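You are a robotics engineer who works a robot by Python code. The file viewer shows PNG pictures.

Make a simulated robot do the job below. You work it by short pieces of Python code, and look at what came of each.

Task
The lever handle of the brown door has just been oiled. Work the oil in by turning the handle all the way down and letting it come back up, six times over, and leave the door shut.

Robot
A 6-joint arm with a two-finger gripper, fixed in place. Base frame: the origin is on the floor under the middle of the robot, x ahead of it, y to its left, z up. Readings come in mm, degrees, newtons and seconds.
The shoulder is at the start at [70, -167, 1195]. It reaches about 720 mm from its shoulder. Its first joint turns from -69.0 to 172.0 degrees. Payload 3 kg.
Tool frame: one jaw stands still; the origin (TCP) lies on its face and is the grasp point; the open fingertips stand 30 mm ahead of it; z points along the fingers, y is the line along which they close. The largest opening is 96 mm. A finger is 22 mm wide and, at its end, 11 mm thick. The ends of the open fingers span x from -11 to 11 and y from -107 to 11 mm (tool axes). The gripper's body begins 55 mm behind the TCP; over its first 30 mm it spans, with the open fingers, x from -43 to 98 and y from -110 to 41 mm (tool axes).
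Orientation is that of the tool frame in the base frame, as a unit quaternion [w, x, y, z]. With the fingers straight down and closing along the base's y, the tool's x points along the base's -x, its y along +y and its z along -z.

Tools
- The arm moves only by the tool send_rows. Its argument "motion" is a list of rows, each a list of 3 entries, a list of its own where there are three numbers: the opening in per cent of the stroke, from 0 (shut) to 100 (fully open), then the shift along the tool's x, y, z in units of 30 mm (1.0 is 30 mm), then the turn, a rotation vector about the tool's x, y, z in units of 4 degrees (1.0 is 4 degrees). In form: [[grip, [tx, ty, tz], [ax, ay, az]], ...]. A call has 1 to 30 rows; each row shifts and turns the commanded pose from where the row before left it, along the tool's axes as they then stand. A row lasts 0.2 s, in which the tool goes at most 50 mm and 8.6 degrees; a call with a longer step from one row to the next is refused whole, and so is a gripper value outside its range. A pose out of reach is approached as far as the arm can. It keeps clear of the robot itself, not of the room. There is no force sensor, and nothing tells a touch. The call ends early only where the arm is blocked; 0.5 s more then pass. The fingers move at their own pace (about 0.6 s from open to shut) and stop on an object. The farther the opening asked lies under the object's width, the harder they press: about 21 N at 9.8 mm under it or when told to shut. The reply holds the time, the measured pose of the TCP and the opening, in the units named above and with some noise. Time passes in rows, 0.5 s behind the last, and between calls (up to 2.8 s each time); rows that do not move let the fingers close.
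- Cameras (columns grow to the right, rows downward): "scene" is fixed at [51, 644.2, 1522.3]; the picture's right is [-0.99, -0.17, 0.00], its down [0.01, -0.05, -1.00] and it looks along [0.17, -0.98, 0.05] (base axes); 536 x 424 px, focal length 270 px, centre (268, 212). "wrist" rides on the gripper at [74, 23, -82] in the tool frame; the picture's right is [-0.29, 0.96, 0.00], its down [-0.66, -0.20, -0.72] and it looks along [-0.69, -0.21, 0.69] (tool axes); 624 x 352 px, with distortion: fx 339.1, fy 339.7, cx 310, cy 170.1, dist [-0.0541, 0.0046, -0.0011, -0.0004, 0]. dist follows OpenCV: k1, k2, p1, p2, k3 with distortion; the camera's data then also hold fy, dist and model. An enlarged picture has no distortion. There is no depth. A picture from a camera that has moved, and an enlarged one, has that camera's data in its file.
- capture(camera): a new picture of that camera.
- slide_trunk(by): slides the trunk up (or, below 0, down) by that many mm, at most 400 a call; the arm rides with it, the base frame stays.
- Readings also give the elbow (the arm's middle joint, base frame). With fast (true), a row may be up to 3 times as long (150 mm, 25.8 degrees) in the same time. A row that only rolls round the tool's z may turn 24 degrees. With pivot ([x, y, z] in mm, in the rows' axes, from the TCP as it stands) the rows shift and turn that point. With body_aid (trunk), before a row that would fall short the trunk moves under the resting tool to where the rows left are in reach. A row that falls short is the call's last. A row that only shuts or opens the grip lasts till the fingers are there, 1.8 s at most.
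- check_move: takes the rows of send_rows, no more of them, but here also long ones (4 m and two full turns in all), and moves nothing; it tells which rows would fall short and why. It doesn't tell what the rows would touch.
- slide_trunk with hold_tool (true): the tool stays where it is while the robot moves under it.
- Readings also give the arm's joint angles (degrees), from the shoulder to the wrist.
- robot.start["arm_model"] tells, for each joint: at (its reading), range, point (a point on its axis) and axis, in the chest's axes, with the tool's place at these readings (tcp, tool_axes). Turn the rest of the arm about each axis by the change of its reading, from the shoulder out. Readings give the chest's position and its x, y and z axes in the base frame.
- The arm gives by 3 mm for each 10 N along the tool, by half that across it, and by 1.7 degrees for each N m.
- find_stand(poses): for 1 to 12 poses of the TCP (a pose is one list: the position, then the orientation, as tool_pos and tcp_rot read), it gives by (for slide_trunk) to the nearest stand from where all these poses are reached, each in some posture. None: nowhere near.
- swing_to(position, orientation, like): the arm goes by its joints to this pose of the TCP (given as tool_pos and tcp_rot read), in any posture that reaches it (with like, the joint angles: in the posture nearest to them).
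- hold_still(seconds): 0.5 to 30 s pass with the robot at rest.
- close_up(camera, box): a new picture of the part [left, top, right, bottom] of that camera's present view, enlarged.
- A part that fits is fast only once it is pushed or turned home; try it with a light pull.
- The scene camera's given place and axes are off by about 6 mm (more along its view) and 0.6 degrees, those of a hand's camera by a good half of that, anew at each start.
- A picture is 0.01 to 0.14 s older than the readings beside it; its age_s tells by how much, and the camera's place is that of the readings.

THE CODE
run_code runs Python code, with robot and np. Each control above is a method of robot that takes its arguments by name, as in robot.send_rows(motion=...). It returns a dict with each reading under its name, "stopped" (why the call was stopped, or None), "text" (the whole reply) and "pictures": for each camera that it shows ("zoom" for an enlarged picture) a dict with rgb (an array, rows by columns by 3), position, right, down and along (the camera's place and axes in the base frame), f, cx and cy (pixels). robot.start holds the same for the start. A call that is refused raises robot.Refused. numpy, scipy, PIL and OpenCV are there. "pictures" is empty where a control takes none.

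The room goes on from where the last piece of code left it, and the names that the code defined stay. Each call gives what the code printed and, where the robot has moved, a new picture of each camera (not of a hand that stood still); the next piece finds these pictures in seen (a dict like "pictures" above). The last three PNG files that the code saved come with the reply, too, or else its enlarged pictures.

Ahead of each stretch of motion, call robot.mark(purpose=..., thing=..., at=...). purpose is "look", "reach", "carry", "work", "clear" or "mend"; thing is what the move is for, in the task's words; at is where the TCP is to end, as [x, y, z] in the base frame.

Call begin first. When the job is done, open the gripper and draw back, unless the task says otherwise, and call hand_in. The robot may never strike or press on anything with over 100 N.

Request:
begin()

```text
The code runs in /workdir/runs/start0.
time_s: 0.0
tool_pos: [301.2, -422.5, 1204.4]
tcp_rot: [0.001, 0.0, 1.0, 0.0]
gripper_width: 96.1
joint angles: [30.4, 108.3, 0.0, 108.1, 116.7, -113.4, 18.7]
elbow: [51.2, -415.2, 1279.3]
trunk travel left (down, up): [-772.0, 168.0]
chest position: [-0.8, -3.0, 1194.3]
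chest axes: [[1.0, 0.0, 0.0001], [0.0, 1.0, 0.0028], [-0.0001, -0.0028, 1.0]]
at 0 s; pictures: scene, wrist
```

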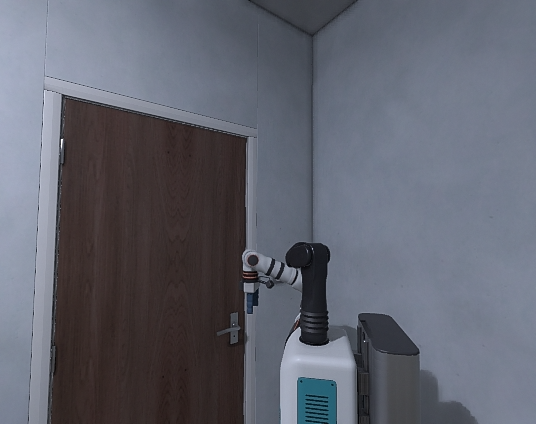

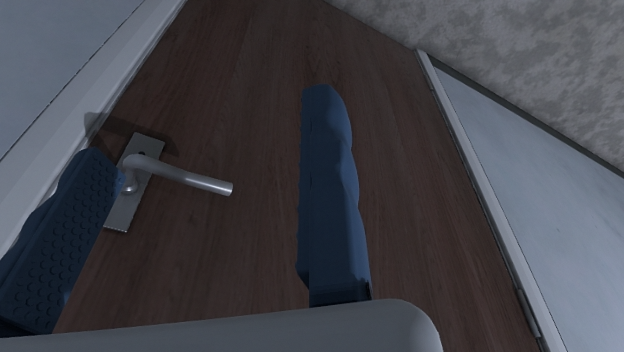

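```python
import json
s=robot.start
for k,v in s.items():
    if k!='pictures': print(k, v)
for c,p in s['pictures'].items():
    print(c,{k:(v if k!='rgb' else v.shape) for k,v in p.items()})
a=robot.close_up(camera='scene',box=[200,290,290,361])
b=robot.close_up(camera='wrist',box=[80,110,260,250])
for r in (a,b):
    print({k:(v if k!='rgb' else v.shape) for k,v in r['pictures']['zoom'].items()})
```

```text
stopped None
text time_s: 0.0
tool_pos: [301.2, -422.5, 1204.4]
tcp_rot: [0.001, 0.0, 1.0, 0.0]
gripper_width: 96.1
joint angles: [30.4, 108.3, 0.0, 108.1, 116.7, -113.4, 18.7]
elbow: [51.2, -415.2, 1279.3]
trunk travel left (down, up): [-772.0, 168.0]
chest position: [-0.8, -3.0, 1194.3]
chest axes: [[1.0, 0.0, 0.0001], [0.0, 1.0, 0.0028], [-0.0001, -0.0028, 1.0]]
time_s 0.0
tool_pos [301.2, -422.5, 1204.4]
tcp_rot [0.001, 0.0, 1.0, 0.0]
gripper_width 96.1
joint angles [30.4, 108.3, 0.0, 108.1, 116.7, -113.4, 18.7]
elbow [51.2, -415.2, 1279.3]
trunk travel left (down, up) [-772.0, 168.0]
chest position [-0.8, -3.0, 1194.3]
chest axes [[1.0, 0.0, 0.0001], [0.0, 1.0, 0.0028], [-0.0001, -0.0028, 1.0]]
arm_model {'at': [30.44, 108.3, 0.0, 108.11, 116.71, -113.42, 18.68], 'range': [[-66.0, 170.0], [-23.0, 147.0], [0.0, 0.0], [2.0, 144.0], [-164.0, 164.0], [-115.0, 115.0], [-172.0, 172.0]], 'point': [[70.1, -99.3, 0.3], [70.1, -163.6, 0.4], [57.6, -238.3, 22.0], [52.1, -412.6, 86.2], [128.0, -412.6, 130.8], [300.8, -413.9, 201.6], [300.8, -414.2, 146.6]], 'axis': [[0.0, -1.0, 0.0028], [-0.8622, -0.0014, -0.5066], [0.0, 0.0, 0.0], [-0.481, 0.3163, 0.8177], [0.8689, 0.2962, 0.3965], [0.3205, -0.9472, 0.0053], [0.0007, -0.0053, -1.0]], 'slides': [False, False, False, False, False, False, False], 'tcp': [300.9, -414.9, 11.6], 'tool_axes': [[-1.0, -0.0004, -0.0007], [-0.0003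, 1.0, -0.0053], [0.0007, -0.0053, -1.0]]}
scene {'position': array([  51. ,  644.2, 1522.3]), 'right': array([-0.9859, -0.1674,  0.    ]), 'down': array([ 0.0082, -0.0484, -0.9988]), 'along': array([ 0.1672, -0.9847,  0.0491]), 'f': 270.4, 'cx': 268.0, 'cy': 212.0, 'age_s': 0.096, 'rgb': (424, 536, 3)}
wrist {'position': array([ 226.9, -398.7, 1284.3]), 'right': array([ 2.930e-01,  9.561e-01, -5.000e-04]), 'down': array([ 0.659 , -0.2016,  0.7246]), 'along': array([ 0.6928, -0.2126, -0.6891]), 'f': 339.1, 'cx': 310.0, 'cy': 170.1, 'fy': 339.7, 'dist': array([-0.0541,  0.0046, -0.0011, -0.0004,  0.    ]), 'model': 'radial', 'age_s': 0.083, 'rgb': (352, 624, 3)}
{'position': array([  51. ,  644.2, 1522.3]), 'right': array([-0.9859, -0.1674,  0.    ]), 'down': array([ 0.0082, -0.0484, -0.9988]), 'along': array([ 0.1672, -0.9847,  0.0491]), 'f': 1610.2, 'cx': 405.0, 'cy': -464.0, 'age_s': 0.096, 'rgb': (424, 536, 3)}
{'position': array([ 226.9, -398.7, 1284.3]), 'right': array([ 2.930e-01,  9.561e-01, -5.000e-04]), 'down': array([ 0.659 , -0.2016,  0.7246]), 'along': array([ 0.6928, -0.2126, -0.6891]), 'f': 826.7, 'cx': 661.3, 'cy': 149.5, 'age_s': 0.083, 'rgb': (350, 624, 3)}
at 0 s; pictures: 002_zoom.png, 003_zoom.png
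```

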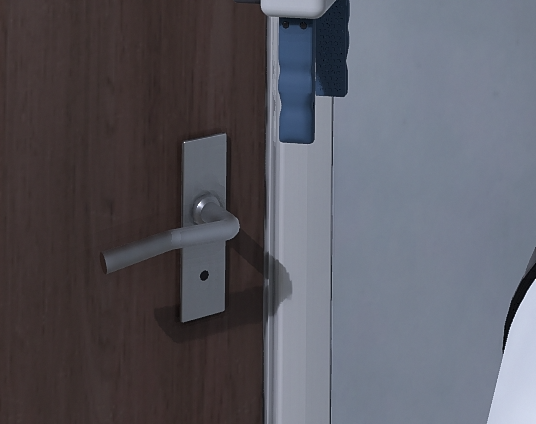

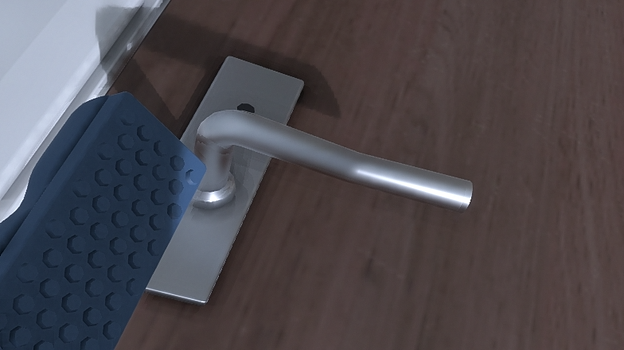

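```python
import cv2
from PIL import Image
from scipy.spatial.transform import Rotation as Rot
A=a['pictures']['zoom'];B=b['pictures']['zoom']
def ray(p,u,v):
    if 'dist' in p:
        K=np.array([[p['f'],0,p['cx']],[0,p['fy'],p['cy']],[0,0,1]])
        x,y=cv2.undistortPoints(np.array([[[u,v]]],float),K,np.array(p['dist']))[0,0]
    else:
        x=(u-p['cx'])/p['f'];y=(v-p['cy'])/p['f']
    d=p['along']+x*p['right']+y*p['down']
    return np.array(p['position'],float),d/np.linalg.norm(d)
def tri(*obs):
    M=np.zeros((3,3));r=np.zeros(3);R=[ray(*o) for o in obs]
    for o,d in R:
        P=np.eye(3)-np.outer(d,d);M+=P;r+=P@o
    X=np.linalg.solve(M,r)
    return X,[np.linalg.norm(np.cross(X-o,d)) for o,d in R]
def proj(p,X):
    X=np.array(X,float)-p['position'];c=np.array([X@p['right'],X@p['down'],X@p['along']])
    if 'dist' in p:
        K=np.array([[p['f'],0,p['cx']],[0,p['fy'],p['cy']],[0,0,1]])
        return cv2.projectPoints(c[None],np.zeros(3),np.zeros(3),K,np.array(p['dist']))[0][0,0]
    return np.array([p['cx']+p['f']*c[0]/c[2],p['cy']+p['f']*c[1]/c[2]])
np.set_printoptions(precision=1,suppress=True)
for n,pa,pb in [('BR',(225,311),(228,56)),('BL',(181,322),(304,81)),('TL',(183,141),(207,304)),('key',(204,275),(245,107)),('tip',(105,263),(468,194))]:
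    print(n,*tri((A,*pa),(B,*pb)))
Image.fromarray(A['rgb']).resize((1340,1060),Image.LANCZOS).save('A.png')
Image.fromarray(B['rgb']).resize((1560,875),Image.LANCZOS).save('B.png')
S=robot.start['pictures']['scene']
Image.fromarray(S['rgb']).resize((1340,1060),Image.LANCZOS).save('S.png')
```

```text
BR [ 439.2 -716.2  929.4] [np.float64(1.4347126854079155), np.float64(1.4347126854079255)]
BL [ 468.  -686.3  930.4] [np.float64(0.5606888765357169), np.float64(0.5606888765356158)]
TL [ 466.  -682.3 1081.3] [np.float64(0.7427279100074246), np.float64(0.742727910007477)]
key [ 451.9 -699.7  964.5] [np.float64(0.16925760251944072), np.float64(0.1692576025194194)]
tip [ 497.1 -581.9 1017.5] [np.float64(0.47131332619580374), np.float64(0.47131332619596844)]
at 0 s; pictures: A.png, B.png, S.png
```

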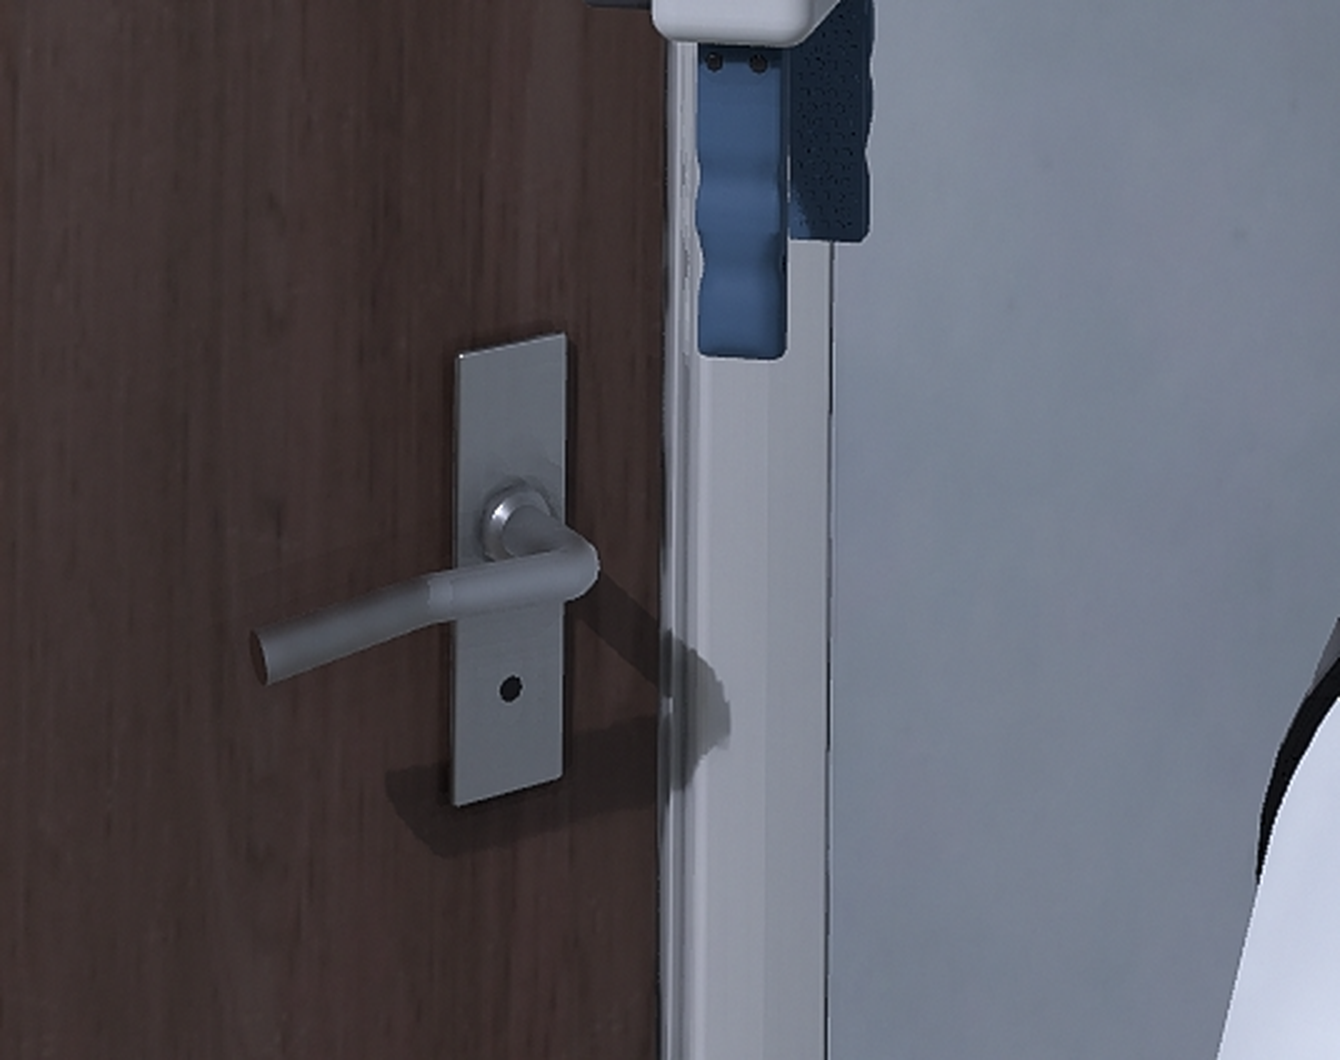

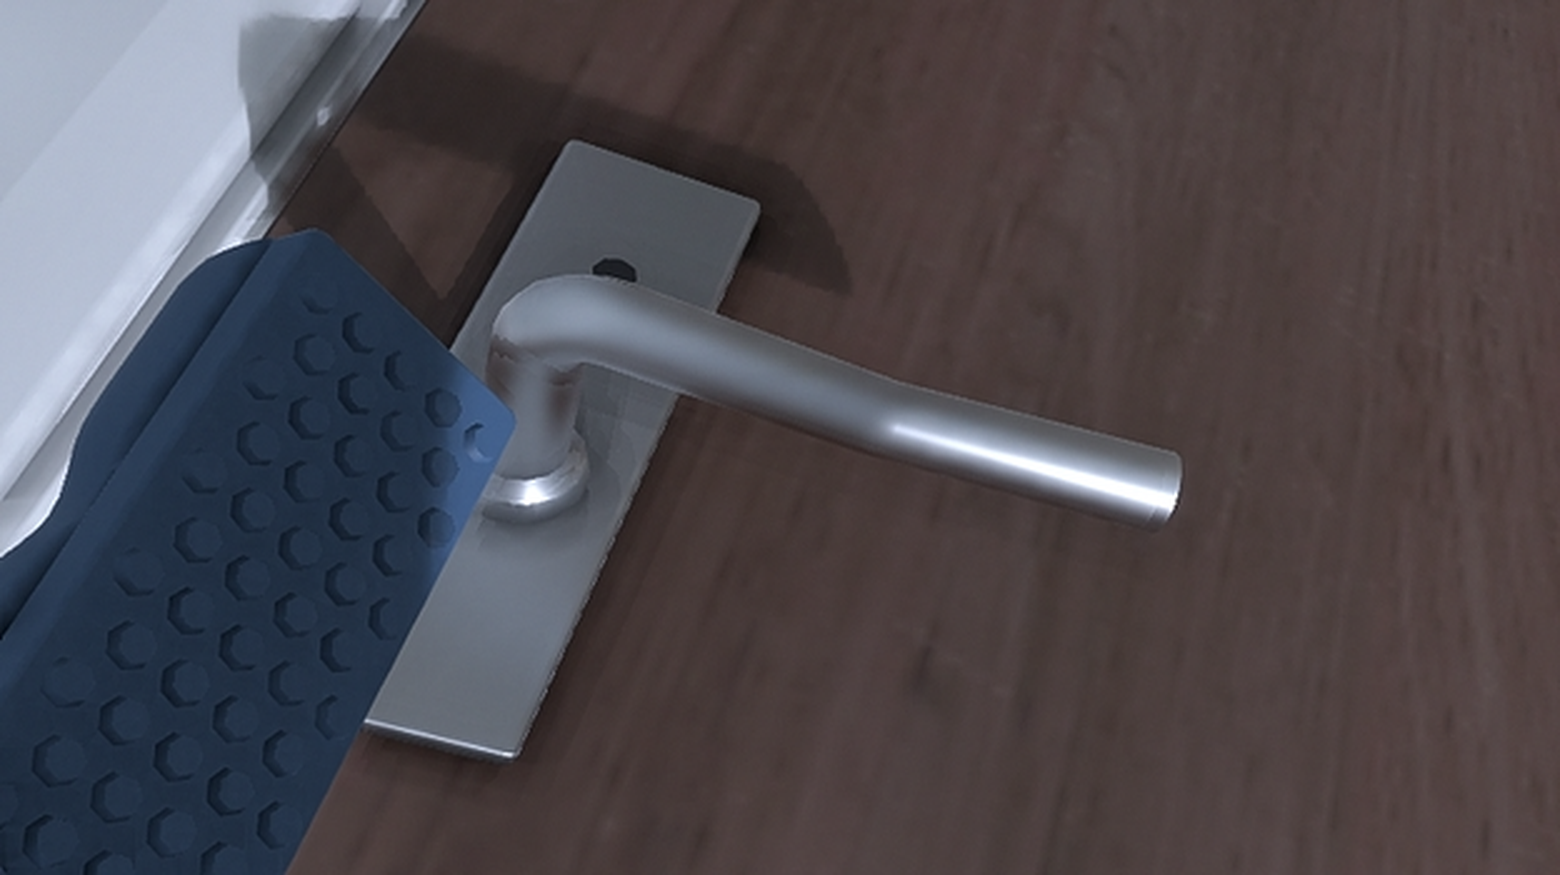

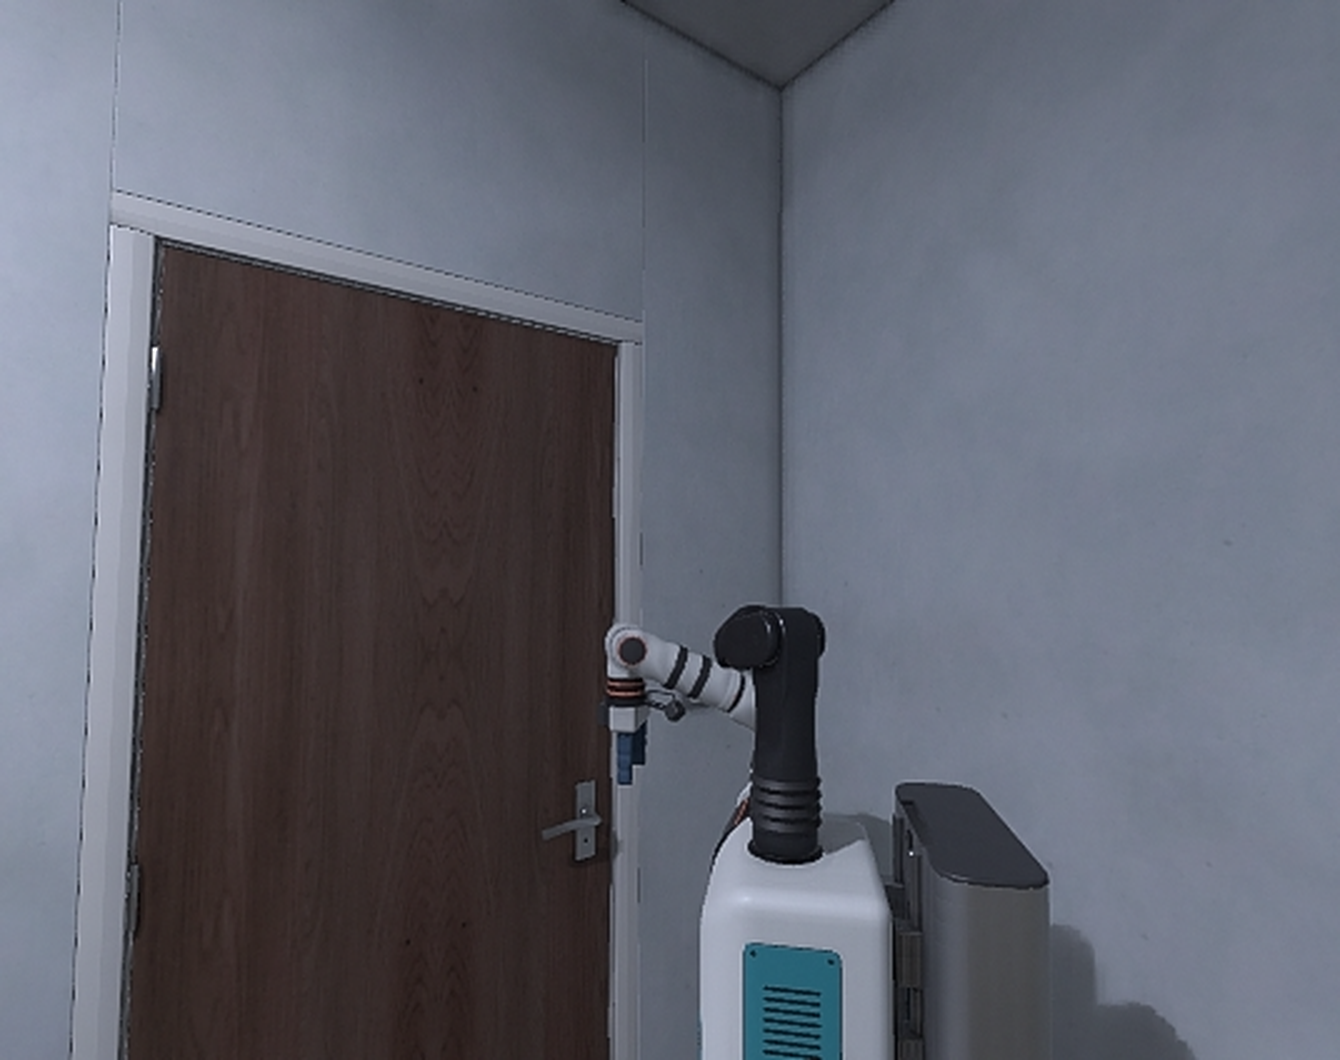

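```python
c=robot.close_up(camera='scene',box=[40,70,270,252]);C=c['pictures']['zoom']
d=robot.close_up(camera='wrist',box=[290,0,624,188]);D=d['pictures']['zoom']
Image.fromarray(C['rgb']).resize((1340,1060),Image.LANCZOS).save('C.png')
Image.fromarray(D['rgb']).resize((1560,int(D['rgb'].shape[0]*2.5)),Image.LANCZOS).save('D.png')
print(C['rgb'].shape,D['rgb'].shape)
```

```text
(424, 536, 3) (350, 624, 3)
at 0 s; pictures: C.png, D.png
```

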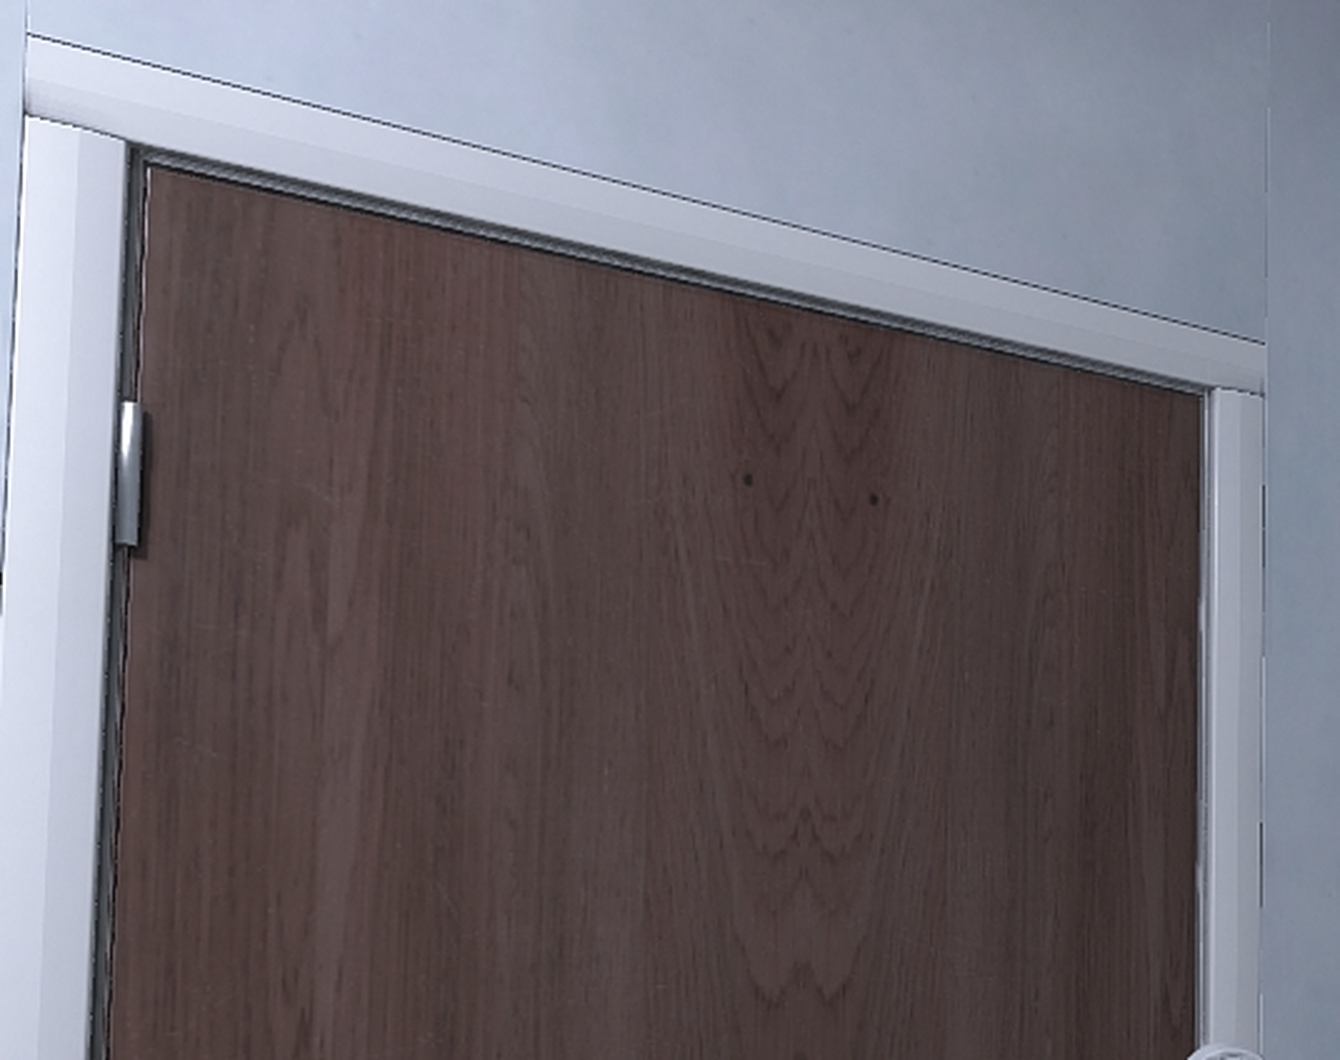

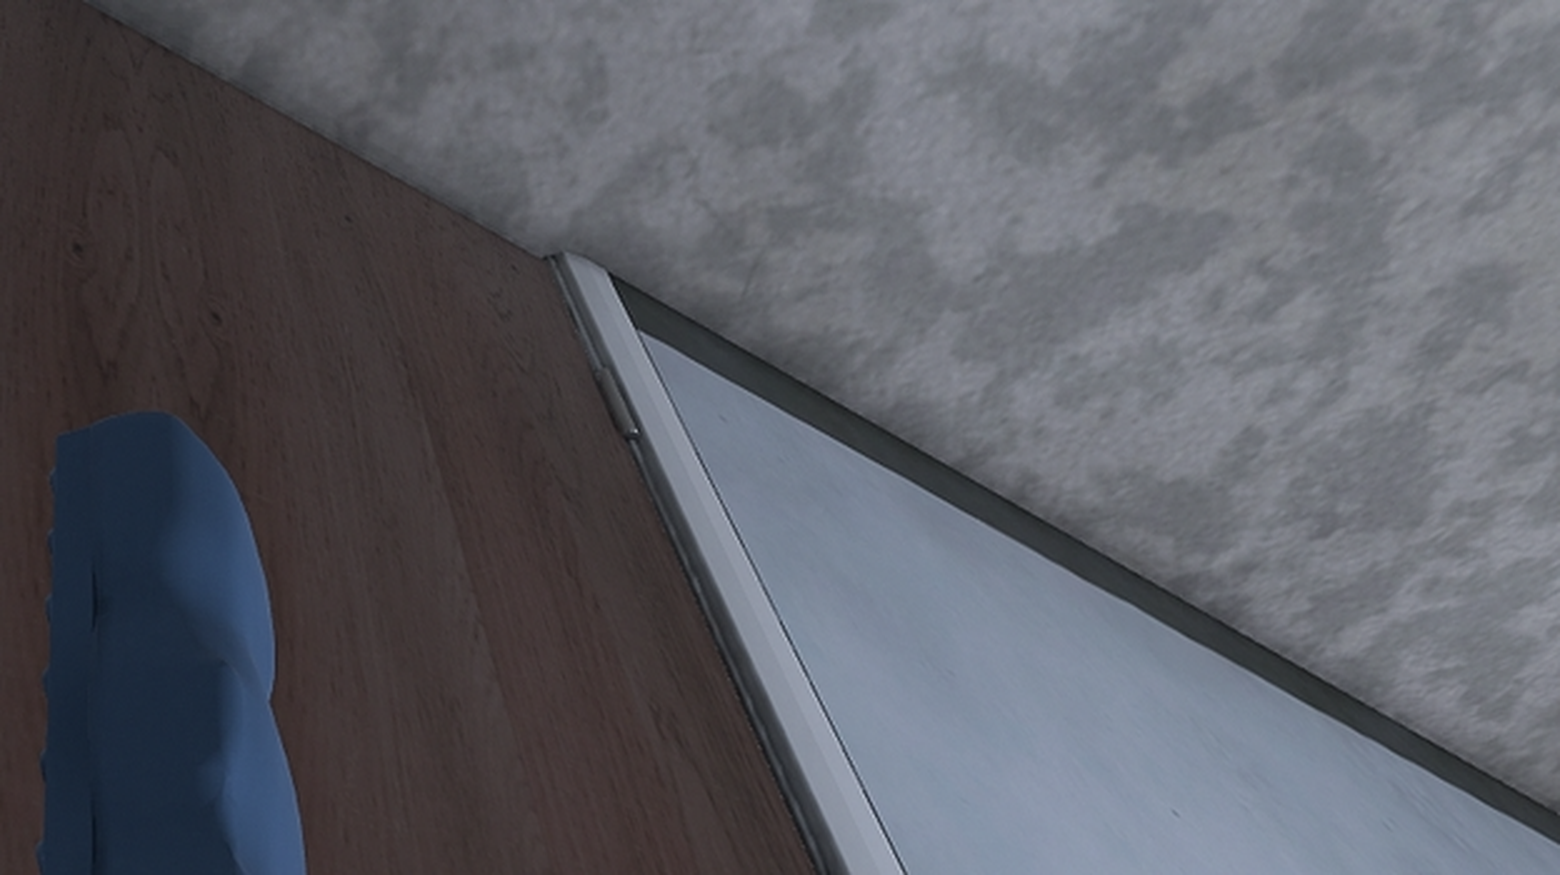

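```python
np.set_printoptions(precision=3,suppress=True)
def q(u,v): return ((u+.5)/2.5-.5,(v+.5)/2.5-.5)
def hdir(p,a,b):
    n=np.cross(ray(p,*q(*a))[1],ray(p,*q(*b))[1]);d=np.cross(n,[0,0,1]);d/=np.linalg.norm(d)
    if d[0]<0:d=-d
    return d,np.degrees(np.arctan2(d[1],d[0]))
print(hdir(C,(150,167),(1200,396)),hdir(C,(28,34),(1263,343)))
print(hdir(D,(85,0),(543,257)),hdir(D,(612,274),(1559,817)),hdir(D,(637,329),(1559,847)))
def onz(p,uv,z):
    o,d=ray(p,*q(*uv));return o+d*(z-o[2])/d[2]
for uv in [(85,0),(543,257),(612,274),(1559,817)]: print(onz(D,uv,0),onz(D,uv,8))
pts={}
for n,pa,pb in [('BR',(562,777),(570,138)),('BL',(455,807),(762,203)),('TL',(458,354),(518,757)),('key',(511,688),(614,270)),('tip',(260,658),(1168,490)),('rose',(518,522),(533,482)),('bend',(437,598),(885,416))]:
    X,e=tri((A,*q(*pa)),(B,*q(*pb)));pts[n]=X;print(n,X,e[0])
```

```text
(array([ 0.705,  0.71 , -0.   ]), np.float64(45.195161917922164)) (array([ 0.701,  0.713, -0.   ]), np.float64(45.501700533064906))
(array([ 0.703,  0.712, -0.   ]), np.float64(45.358062290224204)) (array([ 0.705,  0.709, -0.   ]), np.float64(45.14679308195915)) (array([ 0.706,  0.709, -0.   ]), np.float64(45.12655693415651))
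[ 634.841 -529.111    0.   ] [ 632.3   -528.299    8.   ]
[ 964.143 -195.667    0.   ] [ 959.551 -196.932    8.   ]
[ 999.385 -136.596   -0.   ] [ 994.573 -138.229    8.   ]
[2108.862  978.581    0.   ] [2097.139  970.002    8.   ]
BR [ 438.993 -715.865  929.685] 0.8404026667254778
BL [ 467.485 -685.754  930.468] 0.9260185237275905
TL [ 466.022 -682.642 1080.75 ] 0.49051200123419614
key [ 451.913 -699.485  964.836] 0.3770609124387961
tip [ 498.697 -583.473 1016.862] 0.4830967004748229
rose [ 449.375 -691.851 1024.805] 2.9784937100716338
bend [ 452.628 -616.248 1026.785] 1.685894823551858
at 0 s; pictures: none, as the robot has not moved
```

```python
ang=np.radians(45.25);U=np.array([np.cos(ang),np.sin(ang),0]);N=np.array([-np.sin(ang),np.cos(ang),0]);Z=np.array([0,0,1.])
def dc(X): return np.array([X@U,X@N,X[2]])
def bc(u,n,z): return u*U+n*N+z*Z
for k,v in pts.items(): print(k,dc(v))
def plane(p,e1,e2):
    n1=np.cross(ray(p,*q(*e1[0]))[1],ray(p,*q(*e1[1]))[1]);n1/=np.linalg.norm(n1)
    n2=np.cross(ray(p,*q(*e2[0]))[1],ray(p,*q(*e2[1]))[1]);n2/=np.linalg.norm(n2)
    n=n1+n2;n/=np.linalg.norm(n);return n,n@p['position'],n1,n2
def line(PA,PB,us):
    for u in us:
        X=np.linalg.solve(np.array([PA[0],PB[0],U]),[PA[1],PB[1],u])
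        print(' ',dc(X),'r',abs(PA[2]@(X-A['position'])),abs(PB[2]@(X-B['position'])))
print('inner');line(plane(A,[(430,573),(550,551)],[(440,623),(565,601)]),plane(B,[(640,283),(890,380)],[(600,363),(865,452)]),[-160,-120])
print('outer');line(plane(A,[(252,631),(425,574)],[(268,685),(440,623)]),plane(B,[(905,384),(1172,451)],[(880,456),(1150,528)]),[-118,-90,-63])
def Rq(qq): return Rot.from_quat([qq[1],qq[2],qq[3],qq[0]])
def qR(R): x=R.as_quat();return [x[3],x[0],x[1],x[2]]
R0=Rot.from_matrix(np.column_stack([U,Z,-N]))
def rows_from(poses,p,R):
    rows=[]
    for g,P,Q in poses:
        rows.append([float(g),(R.inv().apply(P-p)/30).tolist(),(np.degrees((R.inv()*Q).as_rotvec())/4).tolist()]);p,R=P,Q
    return rows
p_s=np.array(s['tool_pos']);R_s=Rq(s['tcp_rot'])
def smooth(p0,Ra,p1,Rb,g0,g1,n):
    rv=(Ra.inv()*Rb).as_rotvec();out=[]
    w=np.minimum(1,np.minimum(np.arange(n)+.6,n-np.arange(n)-.4)/3);t=np.cumsum(w)/w.sum()
    for k in t: out.append((g0+(g1-g0)*k,p0+(p1-p0)*k,Ra*Rot.from_rotvec(rv*k)))
    return out
Rpre=R0*Rot.from_euler('z',-8,degrees=True)
ppre=bc(-88,-675,1042)
path=smooth(p_s,R_s,ppre,Rpre,100,55,23)
print(robot.check_move(motion=rows_from(path,p_s,R_s))['text'])
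```

```text
BR [-199.34  -815.746  929.685]
BL [-157.896 -814.782  930.468]
TL [-156.717 -811.552 1080.75 ]
key [-178.61  -813.389  964.836]
tip [ -63.284 -764.941 1016.862]
rose [-174.976 -806.213 1024.805]
bend [-118.994 -755.297 1026.785]
inner
  [-160.    -764.194 1019.406] r 7.82525828066656 7.859255792599527
  [-120.    -764.141 1021.947] r 7.569324344326731 7.106475841299812
outer
  [-118.    -766.038 1020.389] r 7.794619957249267 7.139632189605692
  [ -90.    -767.47  1017.411] r 8.058245751916047 7.582971568085753
  [ -63.    -768.851 1014.539] r 8.312456339630614 8.010477397334029
would fall short: row 2, 3, 4, 5, 6, 7, 8, 9, 10, 11, 12, 13, 14, 15, 16, 17, 18, 19, 20, 21, 22 (row 2: joint 5 at its end (1 is at the shoulder); short by 6.0 mm and 4.0 degrees; the last pose is in reach with the trunk moved by 50.0 mm; with body_aid the robot looks for a place from which the rows are in reach)
at 0 s; pictures: scene, wrist
```

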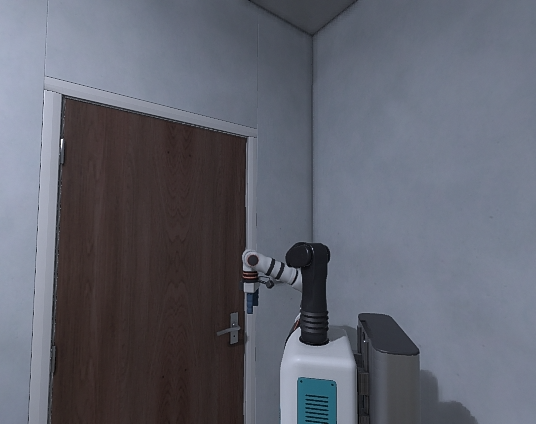

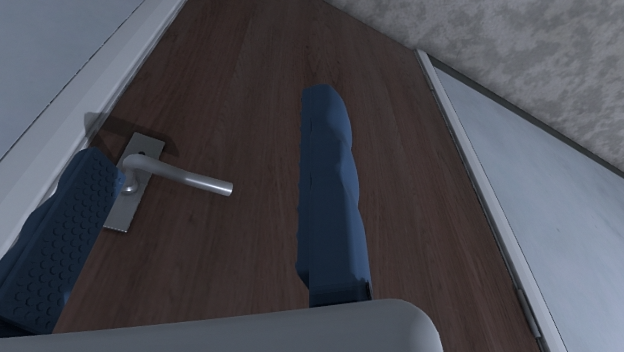

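```python
from scipy.optimize import least_squares
am=s['arm_model'];at=np.array(am['at']);rng=np.array(am['range']);idx=[0,1,3,4,5,6]
chest=np.array(s['chest position']);CA=np.array(s['chest axes']).T
def fk(j,dz=0,full=False):
    R=Rot.identity();t=np.zeros(3);P=[]
    for i in range(7):
        pt=np.array(am['point'][i]);P.append(chest+[0,0,dz]+CA@(R.apply(pt)+t))
        if i==2: continue
        ax=np.array(am['axis'][i]);r=Rot.from_rotvec(ax/np.linalg.norm(ax)*np.radians(j[i]-at[i]))
        t=t+R.apply(pt-r.apply(pt));R=R*r
    p=chest+[0,0,dz]+CA@(R.apply(am['tcp'])+t);Q=Rot.from_matrix(CA@R.as_matrix()@np.array(am['tool_axes']).T)
    return (p,Q,P) if full else (p,Q)
def ik(p,R,j0,dz=0,bounded=True):
    def f(x):
        j=np.zeros(7);j[idx]=x;P,Q=fk(j,dz);return np.r_[P-p,200*(R.inv()*Q).as_rotvec()]
    kw=dict(bounds=(rng[idx,0],rng[idx,1])) if bounded else {}
    x0=np.array(j0)[idx]
    if bounded:x0=np.clip(x0,rng[idx,0]+.01,rng[idx,1]-.01)
    r=least_squares(f,x0,**kw);j=np.zeros(7);j[idx]=r.x;return j,np.linalg.norm(r.fun)
np.set_printoptions(precision=1,suppress=True)
print(fk(at)[0])
rs=np.random.RandomState(0)
AX=bc(-178,-766,1022)
def workpose(th,pg=bc(-88,-766,1026),Rg=R0*Rot.from_euler('z',-6,degrees=True)):
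    r=Rot.from_rotvec(N*np.radians(th));return AX+r.apply(pg-AX),r*Rg
print(dc(workpose(45)[0]))
for dz in (0,-100,-200,100):
    sols=[]
    for k in range(30):
        j,e=ik(*workpose(0),rs.uniform(rng[:,0],rng[:,1]),dz)
        if e<.5 and not any(np.abs(j-x).max()<1 for x in sols): sols.append(j)
    for j in sols:
        j2=j
        for th in (15,30,45,60): j2,e=ik(*workpose(th),j2,dz)
        j3,e3=ik(ppre,Rpre,j,dz)
        print(dz,'pre',j3,round(e3),'grasp',j,'down',j2,round(e),'elbow',fk(j,dz,True)[2][3])
```

```text
[ 300.1 -417.9 1204.8]
[-111.5 -766.   961.2]
0 pre [ -36.3   79.1    0.    96.5  -38.9  -63.7 -146.8] 19 grasp [   0.4   55.3    0.    67.4  -56.4  -28.4 -159.5] down [   2.8   53.5    0.    45.9 -102.3  -23.6 -172. ] 3 elbow [  98.  -382.4 1045. ]
0 pre [-35.2 102.1   0.  108.1 164.   75.9  31.4] 22 grasp [ -1.9  71.    0.   84.6 156.9  39.8  -0.3] down [ -1.8  59.5   0.   72.4 133.2  31.1 -45.3] 0 elbow [  94.  -414.9 1108.1]
0 pre [ -36.3   79.1    0.    96.5  -38.9  -63.7 -146.8] 19 grasp [ -62.9  110.9    0.    73.1  -24.4  -55.5 -108.6] down [ -66.   104.     0.    70.4  -33.9  -49.5 -162. ] 41 elbow [ 165.1 -411.9 1212.5]
100 pre [ -20.9   51.6    0.    79.6  -67.1  -43.6 -146.7] 0 grasp [  10.    45.8    0.    43.3 -104.5  -24.5 -119.6] down [  29.    43.8    0.     5.6 -154.1  -35.9 -138.1] 11 elbow [ 128.2 -355.  1119. ]
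100 pre [-23.6  67.6   0.  100.9 141.   57.6  14.7] 0 grasp [  6.1  50.3   0.   69.6 128.1  29.9   8.1] down [25.9 34.6  0.  25.1 54.  29.7  8.1] 4 elbow [ 114.6 -368.5 1130.3]
at 0 s; pictures: none, as the robot has not moved
```

```python
Rg=R0*Rot.from_euler('z',-6,degrees=True)
for dz in (0,25,50,75):
    print('dz',dz)
    j=np.array([-1.9,71,0,84.6,156.9,39.8,0])
    for n in (-670,-690,-710,-735):
        jj,e=ik(bc(-88,n,1036),Rg,j,dz);print('  n',n,jj,round(e,1))
    for th in (0,15,30,45,60,70):
        j,e=ik(*workpose(th),j,dz);print('  th',th,j,round(e,1))
```

```text
dz 0
  n -670 [-36.9 102.9   0.  108.9 164.   77.4  34.9] 20.7
  n -690 [-35.  102.    0.  104.9 164.   71.2  34. ] 13.6
  n -710 [-32.8 100.9   0.  101.1 164.   64.9  32.8] 5.3
  n -735 [-18.1  86.5   0.   95.5 160.7  52.7  16.4] 0.0
  th 0 [ -1.9  71.    0.   84.6 156.9  39.8  -0.3] 0.0
  th 15 [ -0.8  66.2   0.   82.1 151.4  37.6 -14.5] 0.0
  th 30 [ -0.6  62.9   0.   79.1 145.5  35.4 -26.4] 0.0
  th 45 [ -1.   60.6   0.   75.8 139.4  33.1 -36.5] 0.0
  th 60 [ -1.8  59.5   0.   72.4 133.2  31.1 -45.3] 0.0
  th 70 [ -2.5  59.2   0.   70.3 129.2  29.9 -50.7] 0.0
dz 25
  n -670 [-42.4 105.1   0.  108.  163.4  77.2  40.3] 8.9
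  n -690 [-40.3 103.8   0.  104.2 162.9  71.1  39.3] 2.0
  n -710 [-25.4  87.6   0.  100.3 157.2  59.5  22.8] 0.0
  n -735 [-13.5  76.8   0.   93.3 154.9  49.3  10.9] 0.0
  th 0 [ -0.3  65.5   0.   81.9 151.1  37.5  -0.1] 0.0
  th 15 [  1.1  60.9   0.   78.8 145.   35.2 -13.4] 0.0
  th 30 [  1.7  57.5   0.   75.2 138.2  32.7 -24.4] 0.0
  th 45 [  1.9  55.2   0.   71.2 130.9  30.4 -33.5] 0.0
  th 60 [  1.9  53.8   0.   67.2 123.3  28.4 -41.3] 0.0
  th 70 [  1.7  53.3   0.   64.6 118.2  27.3 -45.9] 0.0
dz 50
  n -670 [-36.3  92.    0.  107.7 155.2  70.9  31.3] 0.0
  n -690 [-27.3  82.8   0.  103.  152.2  62.2  22.5] 0.0
  n -710 [-19.6  76.    0.   97.7 150.5  54.6  15.7] 0.0
  n -735 [-10.5  69.2   0.   90.4 149.   46.    8.4] 0.0
  th 0 [  1.5  60.3   0.   78.6 144.6  35.    1.2] 0.0
  th 15 [  3.2  55.8   0.   74.8 137.6  32.6 -11. ] 0.0
  th 30 [  4.3  52.4   0.   70.4 129.5  30.1 -20.7] 0.0
  th 45 [  5.3  49.8   0.   65.6 120.3  27.9 -28.2] 0.0
  th 60 [  6.2  48.1   0.   60.3 110.   26.1 -33.8] 0.0
  th 70 [  6.9  47.3   0.   56.7 102.7  25.2 -36.7] 0.0
dz 75
  n -670 [-28.4  76.4   0.  104.9 146.5  63.4  21. ] 0.0
  n -690 [-22.2  71.7   0.   99.9 145.3  56.8  16.7] 0.0
  n -710 [-15.9  67.4   0.   94.4 144.3  50.5  12.5] 0.0
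  n -735 [ -7.9  62.6   0.   86.9 142.9  42.8   7.7] 0.0
  th 0 [  3.6  55.2   0.   74.5 137.1  32.4   3.8] 0.0
  th 15 [  5.7  50.8   0.   70.  128.7  30.   -6.8] 0.0
  th 30 [  7.6  47.3   0.   64.5 118.4  27.7 -14.5] 0.0
  th 45 [  9.7  44.3   0.   58.  105.8  25.9 -19. ] 0.0
  th 60 [ 12.5  41.8   0.   49.8  89.7  25.  -19.8] 0.0
  th 70 [ 15.5  40.1   0.   42.1  75.8  25.4 -17.2] 0.0
at 0 s; pictures: none, as the robot has not moved
```

```python
def pitch(a): return Rg*Rot.from_euler('x',a,degrees=True)
print(dc(pitch(20).apply([0,0,1]))*100)
j=np.array([-1.9,71,0,84.6,156.9,39.8,0])
for a_,n,z in [(10,-710,1045),(15,-700,1050),(20,-700,1055),(20,-690,1060),(25,-690,1065),(30,-680,1080),(15,-710,1050)]:
    jj,e=ik(bc(-88,n,z),pitch(a_),j);print(a_,n,z,jj,round(e,1))
jpre,e=ik(bc(-88,-700,1055),pitch(20),j)
for t in np.linspace(0,1,11):
    p,Q,P=fk(at+(jpre-at)*t,0,True)
    print(round(t,1),dc(p),'z',dc(Q.apply([0,0,100])),'y',dc(Q.apply([0,100,0])),'tip',dc(p+Q.apply([0,-100,30])),'elbow',P[3])
```

```text
[ -3.6 -94.  -34. ]
10 -710 1045 [-23.   91.2   0.   99.6 164.   58.1  20.1] 34.8
15 -700 1050 [-22.3  89.8   0.  101.1 164.   59.8  18.2] 54.2
20 -700 1055 [-21.4  88.8   0.  100.5 164.   58.4  17.1] 71.4
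20 -690 1060 [-19.8  87.    0.  103.2 164.   62.6  13.7] 75.6
25 -690 1065 [-14.8  81.7   0.  103.2 164.   63.4   6.1] 92.6
30 -680 1080 [ 17.5  55.3   0.  101.5 164.   87.1 -40.4] 109.1
15 -710 1050 [-22.   90.2   0.   98.9 164.   56.4  18.9] 52.0
0.0 [ -85.5 -507.4 1204.8] z [  -0.1   -0.2 -100. ] y [71.  70.4 -0.3] tip [-156.6 -577.9 1175. ] elbow [  51.3 -415.8 1279.3]
0.1 [ -22.7 -520.8 1178.7] z [ 26.5   2.4 -96.4] y [67.1 71.4 20.2] tip [ -81.9 -591.5 1129.6] elbow [  62.7 -418.5 1272.9]
0.2 [  34.3 -532.4 1163.7] z [ 51.2   4.2 -85.8] y [61.3 68.2 39.9] tip [ -11.6 -599.3 1098.1] elbow [  72.8 -420.9 1265.1]
0.3 [  81.  -547.6 1157.6] z [ 71.8   2.  -69.6] y [54.1 61.3 57.6] tip [  48.5 -608.3 1079.1] elbow [  81.4 -422.9 1256.1]
0.4 [ 113.3 -570.3 1156. ] z [ 86.2  -6.1 -50.4] y [45.9 51.7 72.3] tip [  93.3 -623.8 1068.6] elbow [  88.4 -424.7 1246.2]
0.5 [ 128.1 -601.2 1153.4] z [ 92.7 -20.5 -31.3] y [37.2 40.7 83.4] tip [ 118.7 -648.1 1060.6] elbow [  93.7 -426.2 1235.4]
0.6 [ 123.2 -637.9 1144.8] z [ 90.3 -40.  -15.6] y [28.8 29.5 91.1] tip [ 121.5 -679.4 1049. ] elbow [  97.2 -427.4 1224.2]
0.7 [  97.9 -674.8 1126.7] z [ 78.6 -61.6  -5.1] y [21.2 19.1 95.8] tip [ 100.2 -712.4 1029.4] elbow [  98.9 -428.3 1212.7]
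0.8 [  53.5 -704.6 1098.5] z [ 58.1 -81.4  -0.6] y [15.3 10.2 98.3] tip [  55.6 -739.2 1000.1] elbow [  98.7 -428.8 1201.3]
0.9 [  -6.9 -719.8 1062.8] z [ 30.5 -95.2  -1. ] y [11.6  2.7 99.3] tip [  -9.4 -751.1  963.2] elbow [  96.7 -429.1 1190. ]
1.0 [ -77.8 -714.5 1024.6] z [ -1.4 -99.9  -3.7] y [10.6 -3.9 99.4] tip [ -88.8 -740.6  924.1] elbow [  93.  -429.1 1179.2]
at 0 s; pictures: none, as the robot has not moved
```

```python
j=np.array([-1.9,71,0,84.6,156.9,39.8,0])
def pathinfo(j1,dz,j0=at):
    ps=[fk(j0+(j1-j0)*t,dz) for t in np.linspace(0,1,41)]
    a0,a1=ps[0][0],ps[-1][0];d=(a1-a0)/np.linalg.norm(a1-a0)
    dev=max(np.linalg.norm(np.cross(p-a0,d)) for p,Q in ps)
    nmin=min(dc(p+Q.apply(v))[1] for p,Q in ps for v in ([11,11,30],[-11,11,30],[11,-107,30],[-11,-107,30],[98,-110,-55],[-43,-110,-55],[-43,41,-55],[98,41,-55]))
    return round(dev),round(nmin),round(min(p[2] for p,Q in ps)-a1[2])
for dz in (0,50,60):
  for u in (-88,-50,-10):
    for n in (-660,-680,-700):
        jj,e=ik(bc(u,n,1036),Rg,j,dz);print(dz,u,n,jj,round(e,1),pathinfo(jj,dz))
```

```text
0 -88 -660 [-37.9 103.4   0.  111.  164.   80.5  35.3] 23.7 (221, -717, 0)
0 -88 -680 [-36.  102.5   0.  106.9 164.   74.3  34.5] 17.3 (216, -731, 0)
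0 -88 -700 [-34.  101.5   0.  103.  164.   68.1  33.5] 9.6 (211, -744, 0)
0 -50 -660 [-28.9  97.    0.  114.6 164.   76.   24.2] 5.3 (219, -709, 0)
0 -50 -680 [-24.5  93.    0.  110.5 164.   69.4  19.6] 0.4 (216, -726, 0)
0 -50 -700 [-16.2  83.5   0.  105.7 161.8  61.7   9.7] 0.0 (215, -748, 0)
0 -10 -660 [-11.6  74.4   0.  115.5 159.6  69.3  -1.8] 0.0 (222, -720, 0)
0 -10 -680 [ -7.2  70.3   0.  110.4 159.   63.9  -6. ] 0.0 (219, -739, 0)
0 -10 -700 [ -2.6  66.3   0.  105.1 158.6  58.6 -10.1] 0.0 (216, -758, 0)
50 -88 -660 [-43.   99.9   0.  109.5 158.6  76.6  38.8] 0.0 (220, -708, 0)
50 -88 -680 [-31.6  86.9   0.  105.4 153.5  66.3  26.5] 0.0 (219, -727, 0)
50 -88 -700 [-23.4  79.2   0.  100.4 151.3  58.3  19. ] 0.0 (216, -749, 0)
50 -50 -660 [-22.4  75.    0.  111.  151.1  66.8  11.1] 0.0 (223, -718, 0)
50 -50 -680 [-17.2  70.8   0.  106.  150.5  60.8   7.1] 0.0 (220, -737, 0)
50 -50 -700 [-11.8  66.9   0.  100.7 149.9  55.    3.1] 0.0 (216, -757, 0)
50 -10 -660 [-11.1  60.    0.  110.3 147.9  62.3  -5.3] 0.0 (221, -727, 0)
50 -10 -680 [ -7.   57.9   0.  105.2 148.   57.6  -7.4] 0.0 (217, -746, 0)
50 -10 -700 [ -2.6  55.6   0.   99.8 147.9  52.9  -9.7] 0.0 (213, -764, 0)
60 -88 -660 [-36.1  88.4   0.  109.  152.5  71.5  29.5] 0.0 (224, -709, 0)
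60 -88 -680 [-28.5  81.    0.  104.4 150.2  63.6  22.6] 0.0 (220, -730, 0)
60 -88 -700 [-21.5  75.    0.   99.2 148.7  56.4  16.8] 0.0 (216, -751, 0)
60 -50 -660 [-21.3  71.1   0.  109.8 148.5  64.8   9.4] 0.0 (223, -720, 0)
60 -50 -680 [-16.3  67.5   0.  104.8 148.1  59.2   6. ] 0.0 (219, -739, 0)
60 -50 -700 [-11.1  64.1   0.   99.4 147.6  53.6   2.6] 0.0 (215, -759, 0)
60 -10 -660 [-10.9  57.4   0.  109.1 145.6  60.7  -5.6] 0.0 (220, -728, 0)
60 -10 -680 [ -6.8  55.5   0.  104.  145.7  56.2  -7.4] 0.0 (216, -747, 0)
60 -10 -700 [ -2.5  53.6   0.   98.5 145.6  51.7  -9.3] 0.0 (212, -766, 0)
at 0 s; pictures: none, as the robot has not moved
```

```python
for v,uv in [([-11,11,30],(698,357)),([11,11,30],(787,358)),([11,-96,30],(868,241))]:
    X=p_s+R_s.apply(v);print(proj(A,X),np.array(q(*uv)))
W0=robot.start['pictures']['wrist']
camT=dict(pos=R_s.inv().apply(W0['position']-p_s),right=R_s.inv().apply(W0['right']),down=R_s.inv().apply(W0['down']),along=R_s.inv().apply(W0['along']))
def wcam(p,R):
    w=dict(W0);w['position']=p+R.apply(camT['pos'])
    for k in ('right','down','along'): w[k]=R.apply(camT[k])
    return w
model=[bc(-178,-813,1022),bc(-178,-766,1022),bc(-120,-766,1021),bc(-63,-768,1015)]
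plate=[bc(-199,-813,930),bc(-157,-813,930),bc(-157,-813,1081),bc(-199,-813,1081),bc(-199,-813,930)]
ims=[]
for u,n,z in [(-20,-680,1055),(-40,-690,1040),(-30,-700,1055),(-45,-710,1050)]:
    jj,e=ik(bc(u,n,z),Rg,j,0);print(u,n,z,jj,round(e,1))
    w=wcam(bc(u,n,z),Rg);im=W0['rgb'].copy()
    for L,col in ((model,(255,255,0)),(plate,(0,255,0))):
        cv2.polylines(im,[np.int32([proj(w,X) for X in L])],False,col,2)
    ims.append(im)
Image.fromarray(np.vstack([np.hstack(ims[:2]),np.hstack(ims[2:])])).save('pred.png')
```

```text
[282.9 141.2] [278.9 142.5]
[315.3 143.1] [314.5 142.9]
[348.1  95.4] [346.9  96.1]
-20 -680 1055 [-10.6  80.1   0.  112.  164.   66.7   0.9] 0.8
-40 -690 1040 [-15.6  83.4   0.  108.6 162.6  64.4   8.1] 0.0
-30 -700 1055 [ -8.9  79.2   0.  106.9 164.   61.6   0.2] 0.7
-45 -710 1050 [-11.5  82.    0.  104.  163.9  59.2   4.8] 0.0
at 0 s; pictures: pred.png
```

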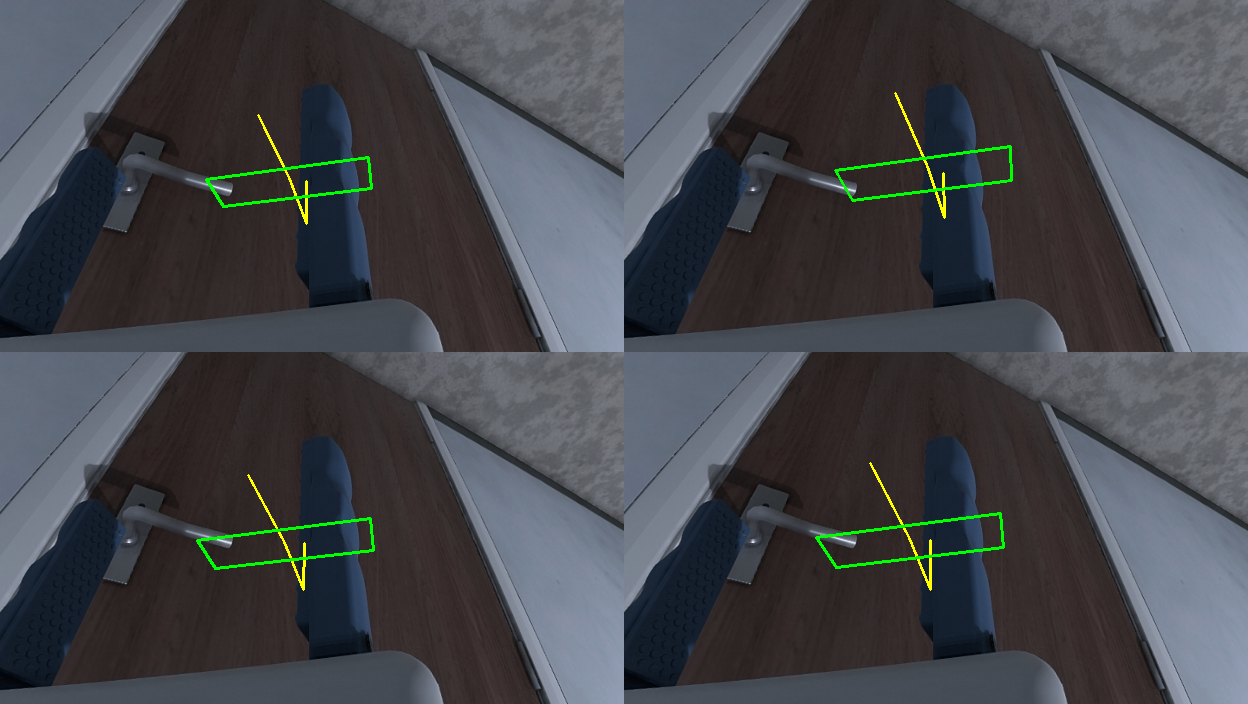

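```python
P1=bc(-22,-690,1046);R1=R0
j1,e=ik(P1,R1,j,0);print(j1,e)
ts=np.linspace(0,1,25)
def jp(x,t):
    c=np.zeros((2,7));c[:,idx]=x.reshape(2,6)
    return at+(j1-at)*t+c[0]*np.sin(np.pi*t)+c[1]*np.sin(2*np.pi*t)
def cost(x):
    J=np.array([jp(x,t) for t in ts]);F=[fk(k) for k in J]
    P=np.array([f[0] for f in F]);dr=np.array([(F[i][1].inv()*F[i+1][1]).as_rotvec() for i in range(len(F)-1)])
    viol=np.maximum(0,J[:,idx]-(rng[idx,1]-2))+np.maximum(0,(rng[idx,0]+1.5)-J[:,idx])
    return np.r_[np.diff(J,axis=0).ravel(),.35*np.diff(P,axis=0).ravel(),np.degrees(dr).ravel(),10*viol.ravel()]
xo=least_squares(cost,np.zeros(12)).x
off=p_s-fk(at)[0];dR=fk(at)[1].inv()*R_s
T=np.linspace(0,1,301);F=[]
for t in T:
    p,Q=fk(jp(xo,t));F.append((p+off*(1-t),Q*Rot.from_rotvec(dR.as_rotvec()*(1-t))))
L=np.r_[0,np.cumsum([max(np.linalg.norm(F[i+1][0]-F[i][0])/45,np.degrees((F[i][1].inv()*F[i+1][1]).magnitude())/8) for i in range(300)])]
print('len',L[-1])
n=int(np.ceil(L[-1]))+3
w=np.minimum(1,np.minimum(np.arange(n)+.8,n-np.arange(n)-.2)/3);sl=np.cumsum(w)/w.sum()*L[-1]
path=[]
for k in sl:
    t=np.interp(k,L,T);p,Q=fk(jp(xo,t));p=p+off*(1-t);Q=Q*Rot.from_rotvec(dR.as_rotvec()*(1-t))
    path.append((100-35*t,p,Q))
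    print(round(t,2),jp(xo,t),dc(p),'nmin',round(min(dc(p+Q.apply(v))[1] for v in ([11,11,30],[-11,11,30],[11,-107,30],[-11,-107,30],[98,-110,-55],[-43,-110,-55],[-43,41,-55],[98,41,-55]))))
rows1=rows_from(path,p_s,R_s)
print(len(rows1),max(np.linalg.norm(r[1])*30 for r in rows1),max(np.linalg.norm(r[2])*4 for r in rows1))
print(robot.check_move(motion=rows1)['text'])
```

```text
[ -8.7  76.    0.  108.8 162.1  63.1   4.2] 7.201166714794253e-13
len 19.399261171957026
0.01 [  29.5  108.3    0.   107.1  117.  -111.4   18.7] [ -83.2 -516.3 1201.6] nmin -624
0.05 [  27.2  108.2    0.   104.7  117.6 -106.7   18.7] [ -72.7 -527.9 1195.5] nmin -634
0.1 [ 23.8 108.    0.  101.2 118.7 -99.4  18.7] [ -57.4 -546.9 1186.7] nmin -649
0.15 [ 20.  107.7   0.   97.6 120.  -91.4  18.6] [ -42.  -568.4 1177.3] nmin -666
0.21 [ 16.2 107.2   0.   94.4 121.6 -83.1  18.4] [ -27.3 -590.3 1167.6] nmin -682
0.26 [ 12.4 106.5   0.   91.7 123.5 -74.5  18. ] [ -13.2 -611.7 1157.2] nmin -697
0.31 [  8.6 105.5   0.   89.6 125.8 -65.7  17.5] [   0.1 -631.8 1146.1] nmin -710
0.37 [  5.1 104.2   0.   88.2 128.3 -56.8  16.9] [  12.4 -650.1 1134.7] nmin -721
0.42 [  1.7 102.7   0.   87.4 131.  -47.9  16.1] [  22.9 -666.3 1123.4] nmin -730
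0.47 [ -1.3 101.1   0.   87.2 133.9 -39.   15.3] [  31.3 -680.3 1112.6] nmin -737
0.51 [ -3.9  99.2   0.   87.4 136.8 -30.1  14.3] [  37.1 -692.2 1102.5] nmin -747
0.56 [ -6.2  97.3   0.   88.2 139.7 -21.3  13.4] [  40.3 -702.2 1093.6] nmin -755
0.61 [ -8.   95.3   0.   89.3 142.5 -12.6  12.4] [  40.7 -710.3 1085.7] nmin -761
0.65 [ -9.5  93.3   0.   90.7 145.2  -4.   11.4] [  38.7 -716.6 1078.9] nmin -766
0.69 [-10.5  91.1   0.   92.4 147.7   4.5  10.5] [  34.6 -720.9 1073.2] nmin -769
0.74 [-11.1  89.    0.   94.3 150.2  13.    9.5] [  28.8 -723.3 1068.5] nmin -769
0.78 [-11.4  86.8   0.   96.5 152.5  21.5   8.6] [  21.6 -723.6 1064.6] nmin -768
0.83 [-11.3  84.6   0.   98.8 154.6  30.    7.6] [  13.4 -721.5 1061.3] nmin -764
0.87 [-10.9  82.4   0.  101.3 156.7  38.6   6.7] [   4.5 -717.1 1058.1] nmin -757
0.92 [-10.2  80.2   0.  103.9 158.7  47.2   5.8] [  -4.9 -710.  1054.7] nmin -747
0.96 [ -9.5  78.    0.  106.4 160.5  55.4   5. ] [ -13.7 -700.9 1050.8] nmin -735
0.99 [ -8.9  76.6   0.  108.1 161.6  60.7   4.5] [ -19.5 -693.6 1047.6] nmin -725
1.0 [ -8.7  76.    0.  108.8 162.1  63.1   4.2] [ -22. -690. 1046.] nmin -720
23 28.079192271506376 7.533587204353675
every row is in reach
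at 0 s; pictures: scene, wrist
```

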